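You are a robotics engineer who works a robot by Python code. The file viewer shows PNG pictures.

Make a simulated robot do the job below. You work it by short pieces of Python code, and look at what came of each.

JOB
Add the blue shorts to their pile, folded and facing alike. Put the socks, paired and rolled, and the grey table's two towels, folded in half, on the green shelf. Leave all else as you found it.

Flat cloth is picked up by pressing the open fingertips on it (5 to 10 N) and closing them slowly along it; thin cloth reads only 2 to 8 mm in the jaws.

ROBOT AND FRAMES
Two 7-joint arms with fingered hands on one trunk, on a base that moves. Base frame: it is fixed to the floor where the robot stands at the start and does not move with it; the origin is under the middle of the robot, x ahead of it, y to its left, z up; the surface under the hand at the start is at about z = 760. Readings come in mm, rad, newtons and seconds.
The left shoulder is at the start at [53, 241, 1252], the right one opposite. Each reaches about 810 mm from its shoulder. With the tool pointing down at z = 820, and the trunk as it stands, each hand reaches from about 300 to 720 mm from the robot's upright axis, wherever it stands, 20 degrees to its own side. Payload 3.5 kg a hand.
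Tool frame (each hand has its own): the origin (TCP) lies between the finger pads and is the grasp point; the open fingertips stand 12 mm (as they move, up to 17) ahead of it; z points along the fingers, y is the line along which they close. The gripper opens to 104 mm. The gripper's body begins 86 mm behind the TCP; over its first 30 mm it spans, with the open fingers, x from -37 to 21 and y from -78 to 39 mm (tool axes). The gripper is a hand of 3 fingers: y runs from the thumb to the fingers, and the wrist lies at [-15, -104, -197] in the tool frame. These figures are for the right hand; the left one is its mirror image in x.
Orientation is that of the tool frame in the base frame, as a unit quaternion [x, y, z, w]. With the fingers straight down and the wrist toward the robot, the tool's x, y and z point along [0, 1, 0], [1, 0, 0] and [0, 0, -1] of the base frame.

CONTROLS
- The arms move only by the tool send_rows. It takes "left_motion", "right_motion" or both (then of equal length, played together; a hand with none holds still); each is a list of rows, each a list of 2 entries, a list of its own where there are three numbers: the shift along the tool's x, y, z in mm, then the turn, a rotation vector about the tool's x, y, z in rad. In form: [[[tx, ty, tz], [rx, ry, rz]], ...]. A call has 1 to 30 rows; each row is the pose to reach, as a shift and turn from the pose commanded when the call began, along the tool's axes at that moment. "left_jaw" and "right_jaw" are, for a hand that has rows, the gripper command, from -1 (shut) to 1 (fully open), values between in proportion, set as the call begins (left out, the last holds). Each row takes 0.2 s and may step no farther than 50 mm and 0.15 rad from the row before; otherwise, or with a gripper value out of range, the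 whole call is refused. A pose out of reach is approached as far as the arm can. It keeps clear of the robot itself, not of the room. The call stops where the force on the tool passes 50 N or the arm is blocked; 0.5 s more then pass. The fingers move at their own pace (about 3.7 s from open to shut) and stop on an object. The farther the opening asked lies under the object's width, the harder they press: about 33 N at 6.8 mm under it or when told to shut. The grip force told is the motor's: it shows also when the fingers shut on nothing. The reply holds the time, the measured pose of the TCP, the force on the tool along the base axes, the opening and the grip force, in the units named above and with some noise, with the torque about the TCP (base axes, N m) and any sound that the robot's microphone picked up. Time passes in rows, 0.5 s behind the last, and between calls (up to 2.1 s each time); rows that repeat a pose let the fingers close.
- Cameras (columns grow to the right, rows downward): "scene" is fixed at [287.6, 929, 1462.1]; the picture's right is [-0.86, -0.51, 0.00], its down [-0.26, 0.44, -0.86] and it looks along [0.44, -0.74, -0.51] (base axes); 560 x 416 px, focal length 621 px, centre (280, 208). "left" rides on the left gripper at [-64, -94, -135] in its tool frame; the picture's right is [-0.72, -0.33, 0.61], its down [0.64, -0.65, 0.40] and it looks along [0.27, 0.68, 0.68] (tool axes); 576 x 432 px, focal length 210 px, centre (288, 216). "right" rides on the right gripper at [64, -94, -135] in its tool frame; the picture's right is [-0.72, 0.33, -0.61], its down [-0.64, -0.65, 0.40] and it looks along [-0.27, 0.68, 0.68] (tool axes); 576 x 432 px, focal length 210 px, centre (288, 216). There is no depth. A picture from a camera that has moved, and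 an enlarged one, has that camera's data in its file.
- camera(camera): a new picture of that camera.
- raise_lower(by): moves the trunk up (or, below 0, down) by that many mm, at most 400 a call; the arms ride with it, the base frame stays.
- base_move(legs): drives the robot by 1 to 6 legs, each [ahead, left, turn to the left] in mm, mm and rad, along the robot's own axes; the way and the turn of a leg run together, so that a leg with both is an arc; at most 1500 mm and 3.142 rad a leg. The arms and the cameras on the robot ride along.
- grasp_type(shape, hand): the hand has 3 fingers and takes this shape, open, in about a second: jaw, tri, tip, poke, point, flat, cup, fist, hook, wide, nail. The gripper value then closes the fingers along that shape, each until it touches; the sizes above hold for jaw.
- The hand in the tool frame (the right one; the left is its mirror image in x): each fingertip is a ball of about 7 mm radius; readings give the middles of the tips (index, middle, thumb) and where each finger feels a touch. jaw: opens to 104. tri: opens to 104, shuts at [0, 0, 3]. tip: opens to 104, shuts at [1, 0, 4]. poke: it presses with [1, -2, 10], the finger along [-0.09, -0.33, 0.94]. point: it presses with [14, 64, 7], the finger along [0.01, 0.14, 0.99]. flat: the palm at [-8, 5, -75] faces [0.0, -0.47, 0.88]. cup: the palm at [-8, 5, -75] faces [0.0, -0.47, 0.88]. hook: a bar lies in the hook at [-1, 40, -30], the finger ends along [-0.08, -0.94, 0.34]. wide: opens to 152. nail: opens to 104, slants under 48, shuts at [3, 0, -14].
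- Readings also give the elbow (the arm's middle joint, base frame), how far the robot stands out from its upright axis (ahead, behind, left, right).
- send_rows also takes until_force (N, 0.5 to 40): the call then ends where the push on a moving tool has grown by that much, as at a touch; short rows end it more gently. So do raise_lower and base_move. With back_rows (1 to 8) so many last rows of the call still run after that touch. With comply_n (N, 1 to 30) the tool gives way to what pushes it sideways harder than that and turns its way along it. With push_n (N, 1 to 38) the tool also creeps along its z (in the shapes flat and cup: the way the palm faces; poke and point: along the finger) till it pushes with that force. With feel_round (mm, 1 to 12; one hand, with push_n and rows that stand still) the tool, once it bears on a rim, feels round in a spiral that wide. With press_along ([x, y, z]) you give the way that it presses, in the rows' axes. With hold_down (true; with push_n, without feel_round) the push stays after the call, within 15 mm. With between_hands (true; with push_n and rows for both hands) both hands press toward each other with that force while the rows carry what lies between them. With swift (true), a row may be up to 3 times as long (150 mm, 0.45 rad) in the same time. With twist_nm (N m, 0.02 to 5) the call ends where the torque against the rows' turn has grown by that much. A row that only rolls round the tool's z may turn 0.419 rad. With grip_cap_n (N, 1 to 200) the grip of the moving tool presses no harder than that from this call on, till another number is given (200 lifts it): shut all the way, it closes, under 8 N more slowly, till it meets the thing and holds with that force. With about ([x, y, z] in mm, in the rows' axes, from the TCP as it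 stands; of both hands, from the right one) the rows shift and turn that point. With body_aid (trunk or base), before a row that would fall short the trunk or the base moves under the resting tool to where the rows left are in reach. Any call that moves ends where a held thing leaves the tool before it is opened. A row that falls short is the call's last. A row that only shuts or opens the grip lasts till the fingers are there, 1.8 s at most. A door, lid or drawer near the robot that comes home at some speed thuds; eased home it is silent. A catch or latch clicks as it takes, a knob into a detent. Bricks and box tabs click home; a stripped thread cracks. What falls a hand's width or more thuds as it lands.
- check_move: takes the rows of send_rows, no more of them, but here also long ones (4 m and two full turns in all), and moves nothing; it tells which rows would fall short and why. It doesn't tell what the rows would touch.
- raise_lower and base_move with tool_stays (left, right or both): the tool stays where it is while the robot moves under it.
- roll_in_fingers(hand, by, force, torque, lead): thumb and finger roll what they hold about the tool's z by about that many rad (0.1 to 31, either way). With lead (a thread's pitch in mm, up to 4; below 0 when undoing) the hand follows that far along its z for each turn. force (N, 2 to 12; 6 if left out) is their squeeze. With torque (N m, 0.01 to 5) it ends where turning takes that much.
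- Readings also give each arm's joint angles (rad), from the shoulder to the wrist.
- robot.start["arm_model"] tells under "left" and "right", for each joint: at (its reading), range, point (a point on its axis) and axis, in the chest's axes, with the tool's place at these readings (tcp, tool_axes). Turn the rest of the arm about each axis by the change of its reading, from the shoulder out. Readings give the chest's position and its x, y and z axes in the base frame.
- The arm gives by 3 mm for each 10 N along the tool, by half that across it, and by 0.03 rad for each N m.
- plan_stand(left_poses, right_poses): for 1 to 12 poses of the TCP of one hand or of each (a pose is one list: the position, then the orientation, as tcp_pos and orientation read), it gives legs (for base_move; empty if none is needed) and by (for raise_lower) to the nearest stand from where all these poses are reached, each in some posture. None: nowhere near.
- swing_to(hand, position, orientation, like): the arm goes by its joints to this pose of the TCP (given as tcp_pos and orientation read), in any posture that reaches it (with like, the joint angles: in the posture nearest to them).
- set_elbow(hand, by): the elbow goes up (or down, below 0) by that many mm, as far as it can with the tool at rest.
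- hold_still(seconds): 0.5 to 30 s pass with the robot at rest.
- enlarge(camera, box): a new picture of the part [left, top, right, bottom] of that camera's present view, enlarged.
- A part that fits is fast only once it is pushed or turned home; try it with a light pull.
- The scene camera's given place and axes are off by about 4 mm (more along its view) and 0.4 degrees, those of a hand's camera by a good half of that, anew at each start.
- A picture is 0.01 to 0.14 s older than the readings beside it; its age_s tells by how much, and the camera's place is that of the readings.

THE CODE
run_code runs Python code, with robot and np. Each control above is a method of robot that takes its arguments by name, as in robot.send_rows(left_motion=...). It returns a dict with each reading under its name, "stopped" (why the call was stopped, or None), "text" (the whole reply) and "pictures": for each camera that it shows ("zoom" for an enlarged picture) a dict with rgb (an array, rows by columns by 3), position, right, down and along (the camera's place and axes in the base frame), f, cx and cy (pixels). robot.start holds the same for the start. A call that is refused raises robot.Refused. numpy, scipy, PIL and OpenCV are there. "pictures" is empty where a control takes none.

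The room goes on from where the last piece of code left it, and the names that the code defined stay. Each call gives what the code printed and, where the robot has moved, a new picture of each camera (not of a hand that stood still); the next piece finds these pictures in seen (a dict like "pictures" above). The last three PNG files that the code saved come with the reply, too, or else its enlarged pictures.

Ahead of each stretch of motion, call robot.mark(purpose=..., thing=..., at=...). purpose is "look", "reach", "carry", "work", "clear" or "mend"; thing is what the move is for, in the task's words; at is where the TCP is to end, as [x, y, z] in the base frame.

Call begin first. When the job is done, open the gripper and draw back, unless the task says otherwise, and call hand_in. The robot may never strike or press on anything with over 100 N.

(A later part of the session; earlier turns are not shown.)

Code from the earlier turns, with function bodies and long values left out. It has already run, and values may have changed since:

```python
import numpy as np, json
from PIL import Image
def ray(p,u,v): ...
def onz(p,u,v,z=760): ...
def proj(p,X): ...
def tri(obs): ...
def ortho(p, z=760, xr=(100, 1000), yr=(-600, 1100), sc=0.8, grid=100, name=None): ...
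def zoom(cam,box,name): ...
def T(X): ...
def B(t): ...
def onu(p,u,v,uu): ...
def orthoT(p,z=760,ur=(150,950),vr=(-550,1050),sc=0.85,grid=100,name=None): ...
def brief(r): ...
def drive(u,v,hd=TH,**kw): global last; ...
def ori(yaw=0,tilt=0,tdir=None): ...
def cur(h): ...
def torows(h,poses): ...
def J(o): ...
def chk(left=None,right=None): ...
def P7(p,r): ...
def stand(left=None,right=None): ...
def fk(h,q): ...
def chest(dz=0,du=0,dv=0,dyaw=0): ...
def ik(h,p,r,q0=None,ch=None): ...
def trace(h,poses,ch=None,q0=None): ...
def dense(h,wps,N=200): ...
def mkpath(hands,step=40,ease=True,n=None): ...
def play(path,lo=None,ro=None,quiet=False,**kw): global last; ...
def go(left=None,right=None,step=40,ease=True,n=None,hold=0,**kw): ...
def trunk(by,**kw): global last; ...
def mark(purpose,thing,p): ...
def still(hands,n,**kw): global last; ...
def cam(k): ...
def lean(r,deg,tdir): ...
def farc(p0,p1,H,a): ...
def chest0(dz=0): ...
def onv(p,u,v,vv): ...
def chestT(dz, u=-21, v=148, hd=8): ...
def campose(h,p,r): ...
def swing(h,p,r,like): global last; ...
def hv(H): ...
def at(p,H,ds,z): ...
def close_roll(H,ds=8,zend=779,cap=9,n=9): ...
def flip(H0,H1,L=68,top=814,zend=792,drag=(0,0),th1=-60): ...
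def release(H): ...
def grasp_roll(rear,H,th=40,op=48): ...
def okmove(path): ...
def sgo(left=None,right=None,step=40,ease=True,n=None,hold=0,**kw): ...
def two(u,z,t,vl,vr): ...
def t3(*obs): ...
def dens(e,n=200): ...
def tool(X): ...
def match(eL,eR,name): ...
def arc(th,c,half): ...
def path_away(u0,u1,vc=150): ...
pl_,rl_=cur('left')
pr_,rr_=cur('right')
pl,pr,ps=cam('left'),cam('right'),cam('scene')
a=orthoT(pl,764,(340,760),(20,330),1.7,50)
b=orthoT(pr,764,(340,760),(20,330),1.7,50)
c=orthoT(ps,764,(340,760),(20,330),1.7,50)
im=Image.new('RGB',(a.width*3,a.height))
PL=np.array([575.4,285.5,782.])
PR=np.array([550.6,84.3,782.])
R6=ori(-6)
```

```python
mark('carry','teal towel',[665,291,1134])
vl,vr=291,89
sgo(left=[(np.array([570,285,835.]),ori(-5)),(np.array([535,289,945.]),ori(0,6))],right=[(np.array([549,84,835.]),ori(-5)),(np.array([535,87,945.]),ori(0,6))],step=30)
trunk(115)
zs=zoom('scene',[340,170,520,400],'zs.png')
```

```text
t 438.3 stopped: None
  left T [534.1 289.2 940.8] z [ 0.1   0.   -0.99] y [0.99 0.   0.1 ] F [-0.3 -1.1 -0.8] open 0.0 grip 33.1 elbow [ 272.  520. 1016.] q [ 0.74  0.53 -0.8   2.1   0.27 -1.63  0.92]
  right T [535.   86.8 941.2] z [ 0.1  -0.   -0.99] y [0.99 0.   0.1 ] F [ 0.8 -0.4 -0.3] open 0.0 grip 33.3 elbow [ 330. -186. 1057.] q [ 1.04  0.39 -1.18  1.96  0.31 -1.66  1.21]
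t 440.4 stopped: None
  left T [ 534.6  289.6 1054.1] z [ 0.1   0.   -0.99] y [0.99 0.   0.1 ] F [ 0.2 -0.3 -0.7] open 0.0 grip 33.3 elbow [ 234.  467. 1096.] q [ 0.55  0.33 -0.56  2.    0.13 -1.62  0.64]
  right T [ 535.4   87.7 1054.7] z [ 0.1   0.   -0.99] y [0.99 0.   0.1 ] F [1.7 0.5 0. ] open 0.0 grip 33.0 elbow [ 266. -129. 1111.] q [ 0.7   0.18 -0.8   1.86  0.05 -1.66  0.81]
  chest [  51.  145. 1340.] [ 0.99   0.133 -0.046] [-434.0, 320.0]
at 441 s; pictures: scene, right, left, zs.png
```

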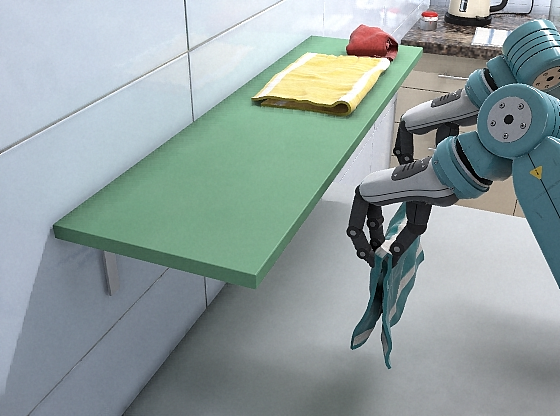

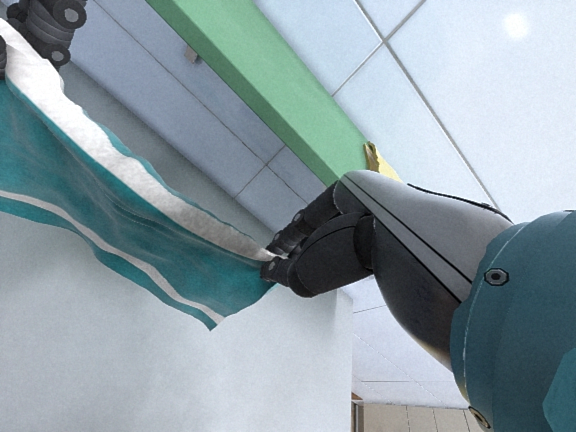

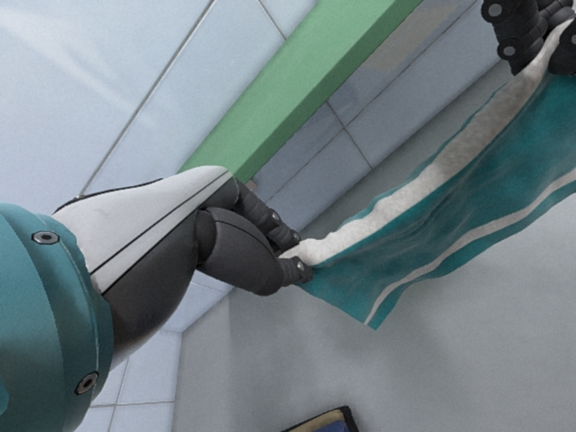

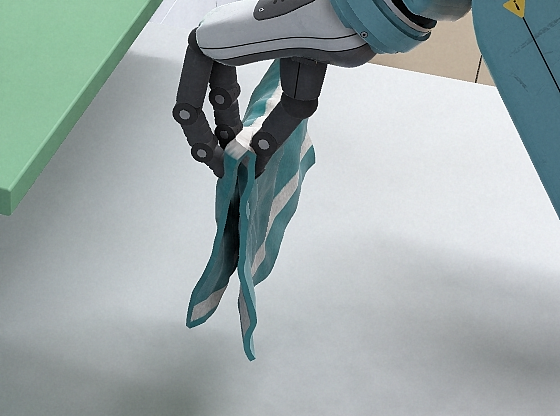

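```python
for px in ((189,327),(252,360),(238,158)): print(px,T(onv(zs,*px,311)).round())
print(T(onv(seen['left'],376,331,312)).round(), T(onv(seen['right'],210,331,66)).round())
vl,vr=291,88.5
W=[two(535,1160,18,vl,vr),two(555,1260,28,vl,vr),two(620,1300,33,vl,vr),two(730,1300,36,vl,vr),two(800,1283,38,vl,vr)]
trace('left',[w[0] for w in W]+[two(822,1268,38,vl,vr)[0]]); trace('right',[w[1] for w in W]+[two(822,1268,38,vl,vr)[1]])
sgo(left=[w[0] for w in W],right=[w[1] for w in W],step=30)
zs=zoom('scene',[120,0,300,200],'zs.png')
```

```text
(189, 327) [549. 311. 917.]
(252, 360) [504. 311. 903.]
(238, 158) [ 527.  311. 1064.]
[510. 312. 872.] [505.  66. 915.]
  left [ 535.  291. 1160.] err 0.0 q [ 0.67  0.33 -0.53  2.2   0.09 -1.75  0.63] elb [ 262.  469. 1118.] wr [ 375.  306. 1315.]
  left [ 555.  291. 1260.] err 0.0 q [ 0.88  0.29 -0.5   2.21  0.1  -1.8   0.59] elb [ 305.  459. 1160.] wr [ 370.  306. 1385.]
  left [ 620.  291. 1300.] err 0.0 q [ 1.    0.26 -0.49  1.97  0.09 -1.61  0.55] elb [ 328.  450. 1189.] wr [ 425.  306. 1409.]
  left [ 730.  291. 1300.] err 0.0 q [ 1.14  0.19 -0.51  1.48  0.07 -1.22  0.51] elb [ 349.  428. 1223.] wr [ 530.  306. 1398.]
  left [ 800.  291. 1283.] err 0.0 q [ 1.25  0.11 -0.53  1.05  0.05 -0.9   0.51] elb [ 363.  403. 1254.] wr [ 596.  306. 1374.]
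  left [ 822.  291. 1268.] err 0.0 q [ 1.3   0.07 -0.53  0.85  0.04 -0.77  0.51] elb [ 367.  390. 1269.] wr [ 618.  306. 1359.]
  right [ 535.   88. 1160.] err 0.0 q [ 0.81  0.16 -0.79  2.05 -0.02 -1.8   0.8 ] elb [ 293. -126. 1136.] wr [ 375.   73. 1315.]
  right [ 555.   88. 1260.] err 0.0 q [ 1.    0.12 -0.75  2.06 -0.03 -1.84  0.75] elb [ 328. -114. 1182.] wr [ 370.   73. 1385.]
  right [ 620.   88. 1300.] err 0.0 q [ 1.12  0.1  -0.71  1.83 -0.02 -1.64  0.71] elb [ 344. -110. 1213.] wr [ 425.   73. 1409.]
  right [ 730.   88. 1300.] err 0.0 q [ 1.24  0.04 -0.7   1.32 -0.02 -1.23  0.7 ] elb [ 359.  -91. 1249.] wr [ 530.   73. 1398.]
  right [ 800.   88. 1283.] err 0.0 q [ 1.37 -0.07 -0.71  0.82 -0.05 -0.88  0.74] elb [ 365.  -59. 1287.] wr [ 596.   73. 1374.]
  right [ 822.   88. 1268.] err 0.0 q [ 1.45 -0.14 -0.71  0.53 -0.06 -0.69  0.76] elb [ 365.  -36. 1312.] wr [ 618.   73. 1359.]
t 446.4 stopped: None
  left T [ 799.3  290.6 1284.5] z [ 0.61  0.   -0.79] y [0.79 0.   0.61] F [ 0.7 -0.9  1.5] open 0.0 grip 32.8 elbow [ 363.  407. 1259.] q [ 1.27  0.13 -0.58  1.04  0.07 -0.91  0.55]
  right T [ 800.6   89.1 1283.3] z [ 0.61 -0.01 -0.79] y [0.79 0.   0.61] F [ 0.9 -1.5  0.8] open 0.0 grip 32.8 elbow [ 368.  -69. 1302.] q [ 1.44 -0.02 -0.89  0.8   0.07 -0.87  0.84]
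at 447 s; pictures: scene, right, left, zs.png
```

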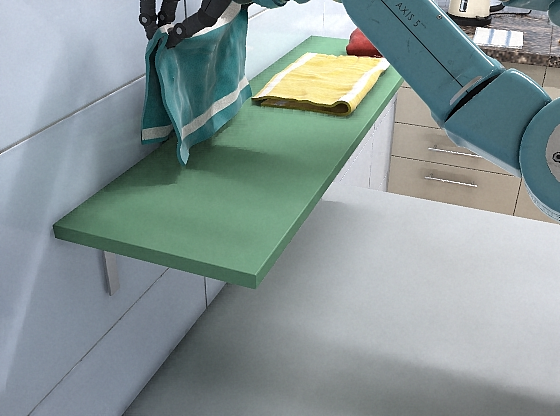

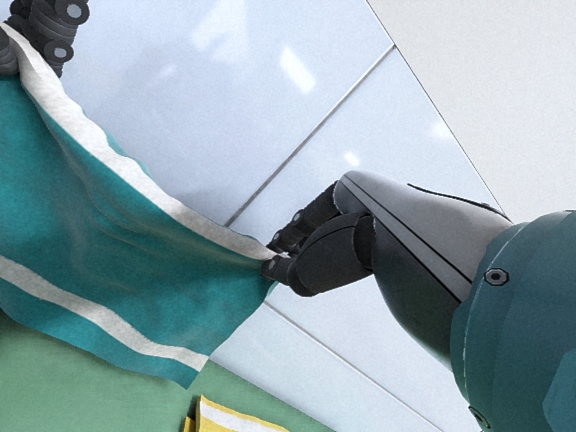

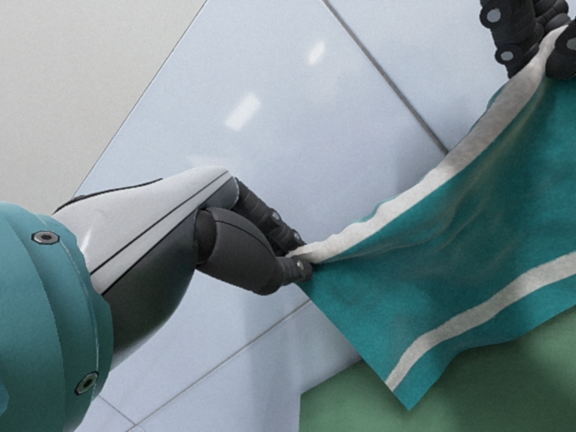

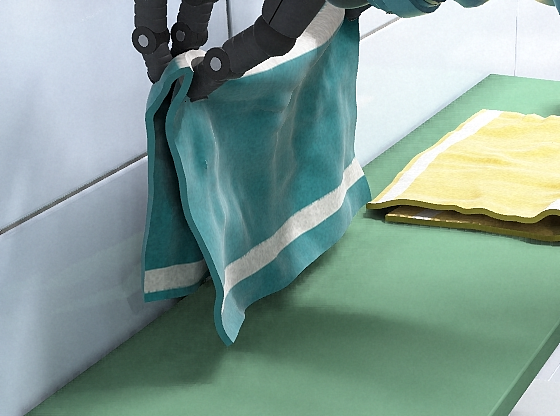

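```python
for px in ((228,345),(146,302)): print(px,T(onv(zs,*px,311)).round())
vl,vr=293,87
W=[two(822,1274,38,vl,vr),two(816,1260,39,vl,vr),two(787,1238,41,vl,vr),two(742,1199,44,vl,vr),two(696,1160,48,vl,vr),two(663,1135,50,vl,vr)]
sgo(left=[w[0] for w in W],right=[w[1] for w in W],step=14)
zs=zoom('scene',[130,80,350,244],'zs.png')
```

```text
(228, 345) [ 772.  311. 1131.]
(146, 302) [ 825.  311. 1149.]
t 452.3 stopped: None
  left T [ 663.7  293.8 1135. ] z [ 0.77 -0.01 -0.64] y [ 0.64 -0.    0.77] F [ 1.3 -0.7  2.3] open 0.0 grip 32.9 elbow [ 226.  456. 1088.] q [ 0.51  0.29 -0.54  1.77 -0.48 -0.78  0.87]
  right T [ 662.3   87.9 1135.2] z [ 0.76  0.01 -0.65] y [ 0.65 -0.    0.76] F [ 2.2 -1.2  1. ] open 0.0 grip 33.0 elbow [ 300. -166. 1157.] q [ 0.91  0.32 -1.16  1.63 -0.52 -1.12  1.38]
at 453 s; pictures: scene, right, left, zs.png
```

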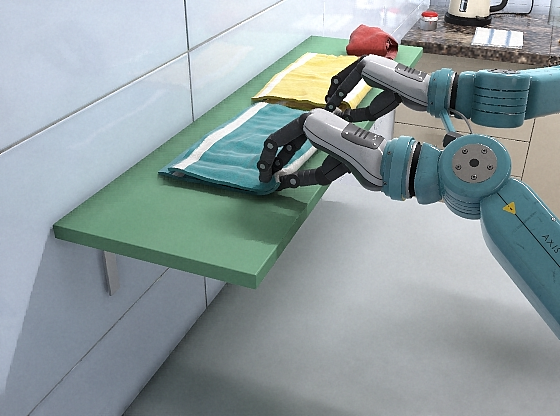

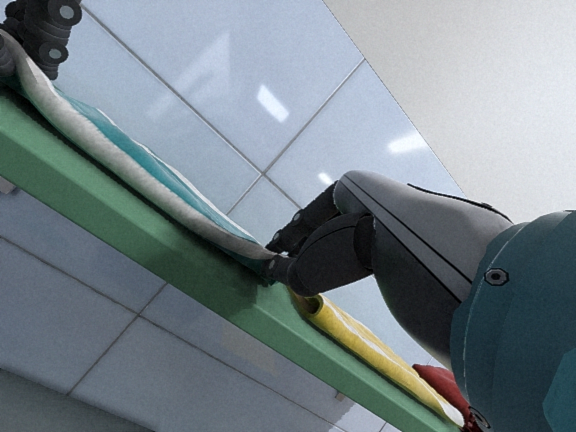

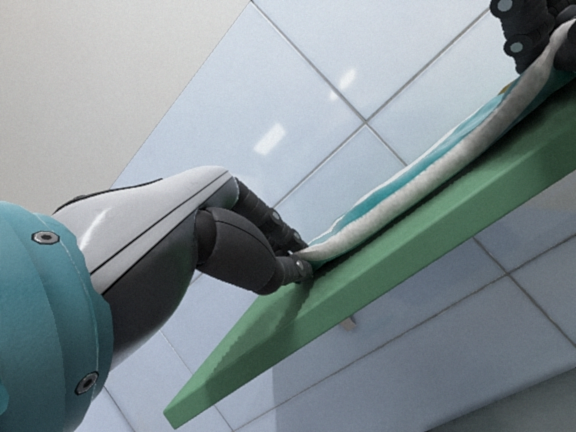

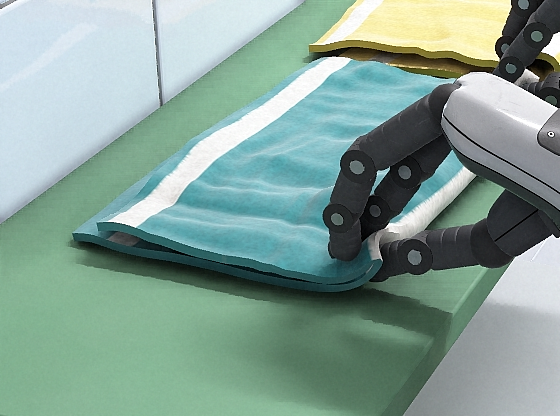

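```python
for px in ((73,237),(98,225),(383,262)): print(px,T(onv(zs,*px,313)).round())
mark('clear','teal towel',[585,293,1185])
W=[two(663,1138,50,vl,vr)]
sgo(left=[w[0] for w in W],right=[w[1] for w in W],n=5,lo=26,ro=26)
W=[two(635,1146,50,vl,vr),two(590,1185,45,vl,vr)]
sgo(left=[w[0] for w in W],right=[w[1] for w in W],step=18)
zs=zoom('scene',[130,80,350,244],'zs.png')
orthoT(zs,1119,(590,870),(0,400),2.2,50,'o.png');
```

```text
(73, 237) [ 810.  313. 1115.]
(98, 225) [ 795.  313. 1124.]
(383, 262) [ 648.  313. 1134.]
t 453.9 stopped: None
  left T [ 662.6  292.4 1137.5] z [ 0.77  0.   -0.64] y [ 0.64 -0.    0.77] F [ 1.1 -0.4  2.3] open 26.1 grip 0.0 elbow [ 226.  454. 1088.] q [ 0.51  0.28 -0.54  1.77 -0.49 -0.79  0.87]
  right T [ 663.1   87.1 1138.2] z [ 0.76  0.   -0.64] y [0.64 0.   0.76] F [ 1.5 -2.   0.4] open 27.1 grip 0.0 elbow [ 301. -166. 1159.] q [ 0.92  0.32 -1.16  1.63 -0.52 -1.12  1.36]
t 455.6 stopped: None
  left T [ 590.2  293.2 1184.6] z [ 0.7   0.   -0.71] y [ 0.71 -0.    0.7 ] F [ 0.9 -1.   1.1] open 25.7 grip 0.0 elbow [ 220.  476. 1091.] q [ 0.5   0.36 -0.55  2.15 -0.29 -1.18  0.71]
  right T [ 589.3   87.1 1184.5] z [ 0.71 -0.   -0.7 ] y [0.7  0.   0.71] F [ 2.  -1.5  1.2] open 27.1 grip 0.1 elbow [ 299. -182. 1162.] q [ 0.92  0.37 -1.12  2.   -0.35 -1.44  1.17]
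at 456 s; pictures: scene, right, left, zs.png, o.png
```

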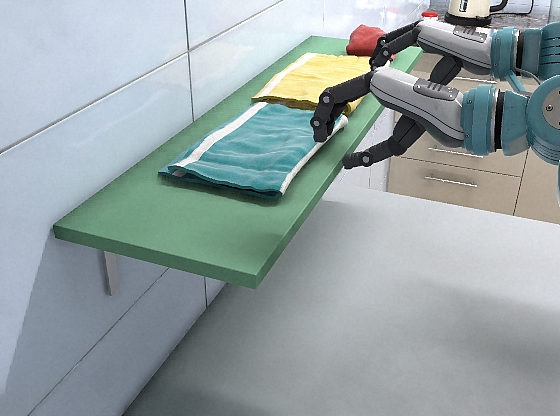

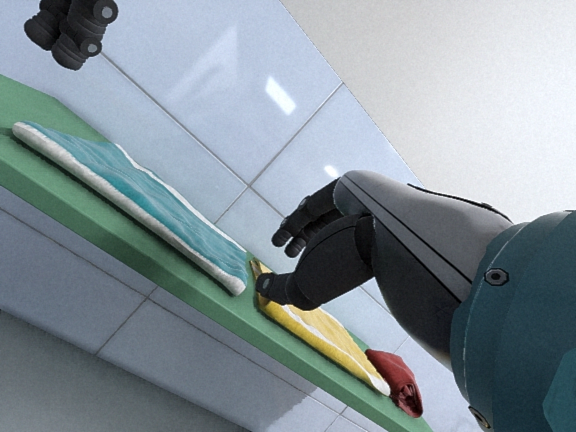

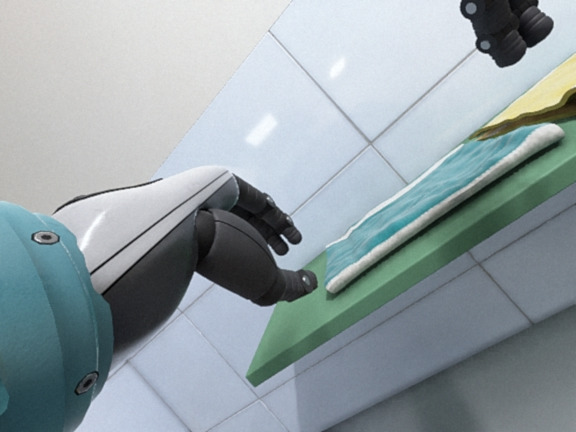

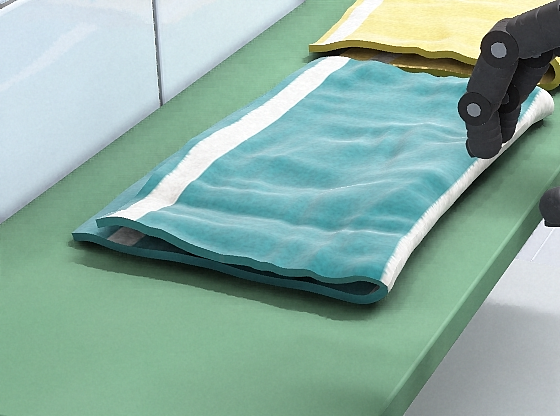

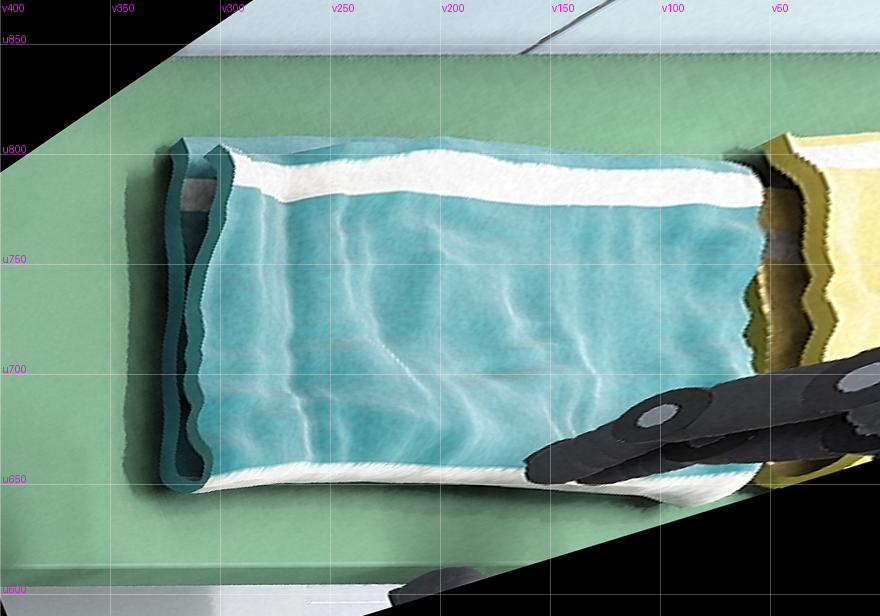

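```python
z5=zoom('right',[230,240,450,425],'z5.png')
mark('clear','teal towel',[430,380,1080])
sgo(left=[(np.array([520,320,1170.]),ori(0,32)),(np.array([430,380,1080.]),ori(0,10))],right=[(np.array([520,60,1170.]),ori(0,32)),(np.array([430,10,1080.]),ori(0,10))],step=25,lo=104,ro=104)
z6=zoom('scene',[130,10,440,240],'z6.png')
z7=zoom('scene',[330,10,420,77],'z7.png')
```

```text
left hand would fall short: row 8 (row 8: joint 4 at its end (1 is at the shoulder); short by 10.0 mm and 0.017 rad; another posture of the arm reaches the last pose; with body_aid the robot looks for a place from which the rows are in reach)
left fingertips at the last pose, as now bent (base frame): [[395.0, 433.0, 1079.0], [392.0, 450.0, 1079.0], [354.0, 433.0, 1073.0]]
right fingertips at the last pose, as now bent (base frame): [[444.0, 79.0, 1080.0], [447.0, 62.0, 1080.0], [405.0, 67.0, 1073.0]]
Traceback (most recent call last):
  File "code136", line 3, in <module>
    sgo(left=[(np.array([520,320,1170.]),ori(0,32)),(np.array([430,380,1080.]),ori(0,10))],right=[(np.array([520,60,1170.]),ori(0,32)),(np.array([430,10,1080.]),ori(0,10))],step=25,lo=104,ro=104)
    ~~~^^^^^^^^^^^^^^^^^^^^^^^^^^^^^^^^^^^^^^^^^^^^^^^^^^^^^^^^^^^^^^^^^^^^^^^^^^^^^^^^^^^^^^^^^^^^^^^^^^^^^^^^^^^^^^^^^^^^^^^^^^^^^^^^^^^^^^^^^^^^^^^^^^^^^^^^^^^^^^^^^^^^^^^^^^^^^^^^^^^^^^^^^^^^
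  File "code73", line 10, in sgo
    if not okmove(path): raise RuntimeError('would fall short; nothing moved')
                         ^^^^^^^^^^^^^^^^^^^^^^^^^^^^^^^^^^^^^^^^^^^^^^^^^^^^^
RuntimeError: would fall short; nothing moved
at 456 s; pictures: scene, z5.png
```

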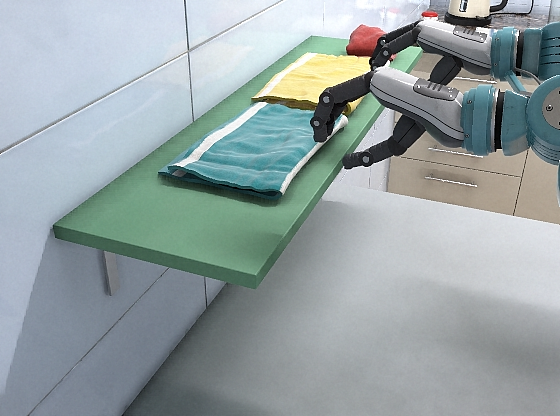

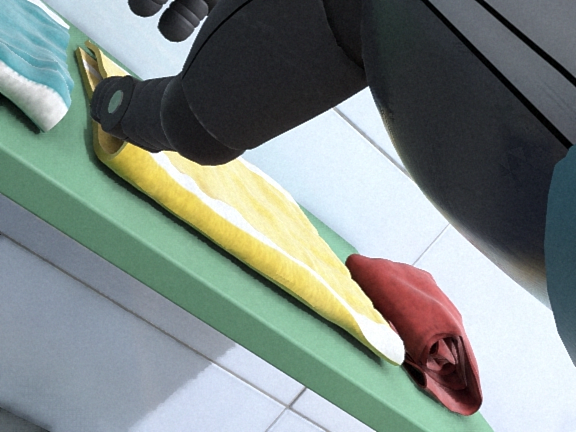

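```python
mark('clear','teal towel',[455,300,1020])
sgo(left=[(np.array([520,295,1155.]),ori(0,30)),(np.array([455,300,1020.]),ori(0,5))],right=[(np.array([520,70,1155.]),ori(0,30)),(np.array([455,30,1020.]),ori(0,5))],step=25,lo=104,ro=104,hold=3)
z6=zoom('scene',[130,10,440,240],'z6.png')
z7=zoom('scene',[330,10,420,77],'z7.png')
z8=zoom('right',[0,0,220,200],'z8.png')
```

```text
t 458.4 stopped: None
  left T [ 455.4  299.5 1019.8] z [ 0.09 -0.   -1.  ] y [1.   0.01 0.09] F [ 0.6 -0.2 -0.4] open 104.0 grip 0.0 elbow [ 159.  480. 1065.] q [ 0.27  0.37 -0.52  2.25  0.02 -1.63  0.64]
  right T [ 455.5   30.4 1019.8] z [ 0.09  0.   -1.  ] y [ 1.   -0.    0.09] F [ 1.3 -0.3 -0.1] open 102.0 grip 0.2 elbow [ 232. -232. 1123.] q [ 0.64  0.54 -1.    2.19  0.16 -1.65  1.1 ]
at 458 s; pictures: scene, right, left, z6.png, z7.png, z8.png
```

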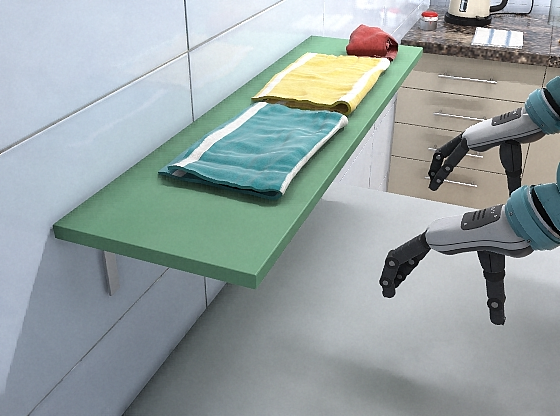

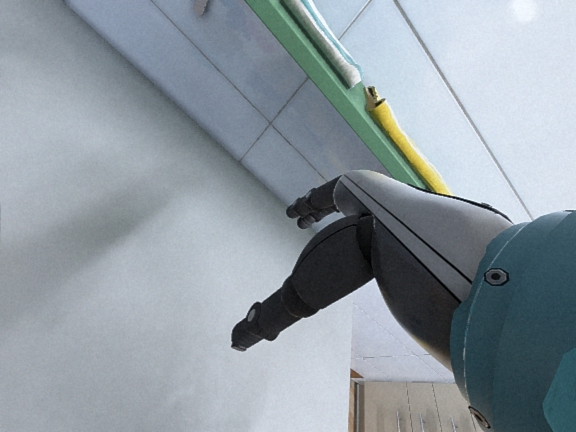

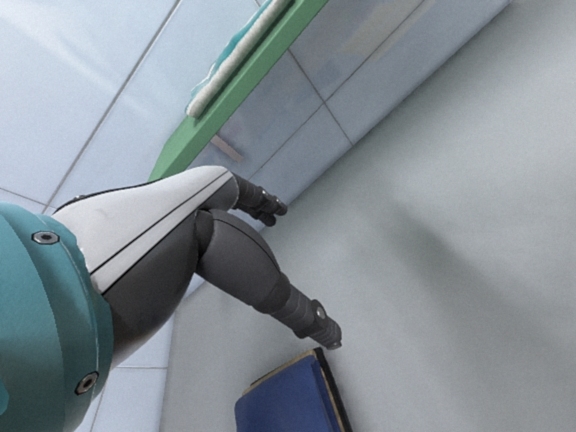

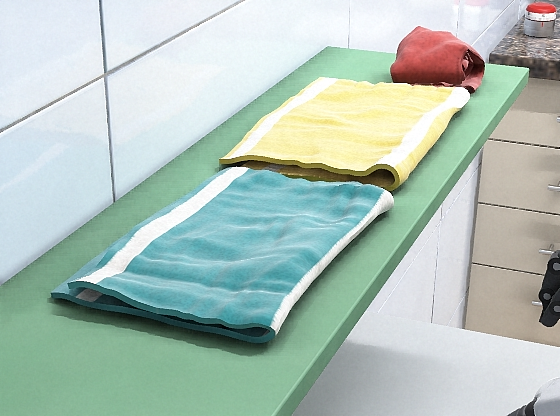

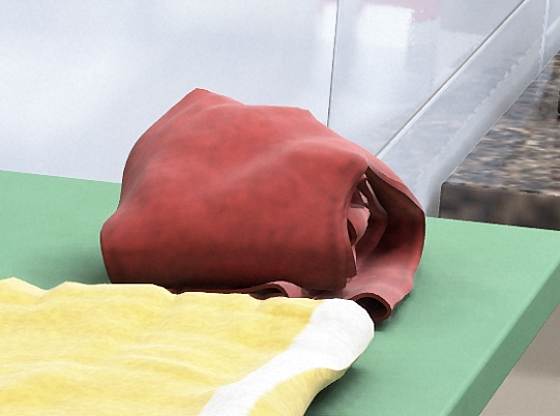

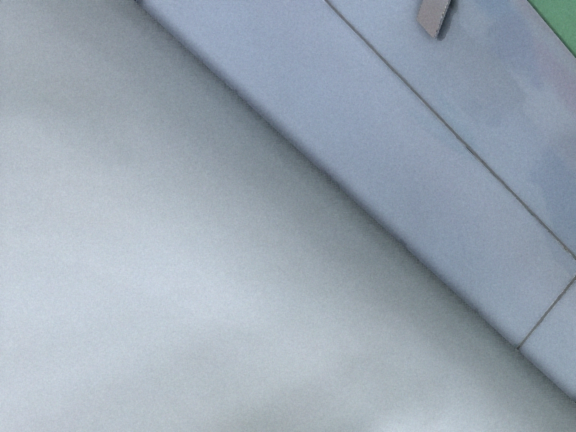

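```python
z9=zoom('left',[210,320,370,432],'z9.png')
orthoT(z9,808,(300,520),(400,700),2.5,50,'o.png');
```

```text
at 458 s; pictures: z9.png, o.png
```

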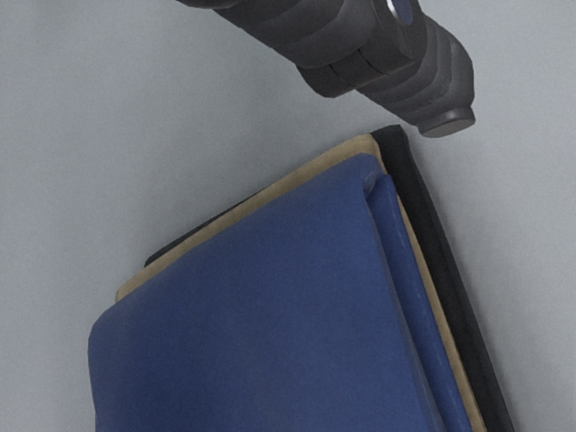

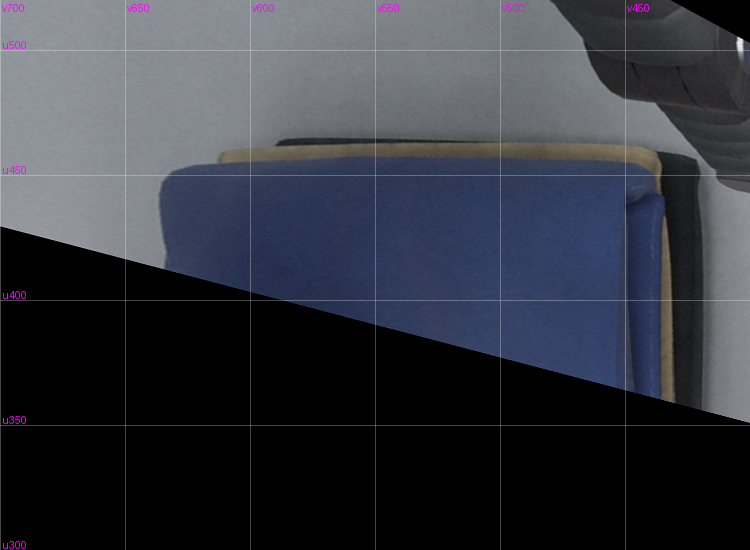

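Request:
hand_in()

```text
Handed in.
```

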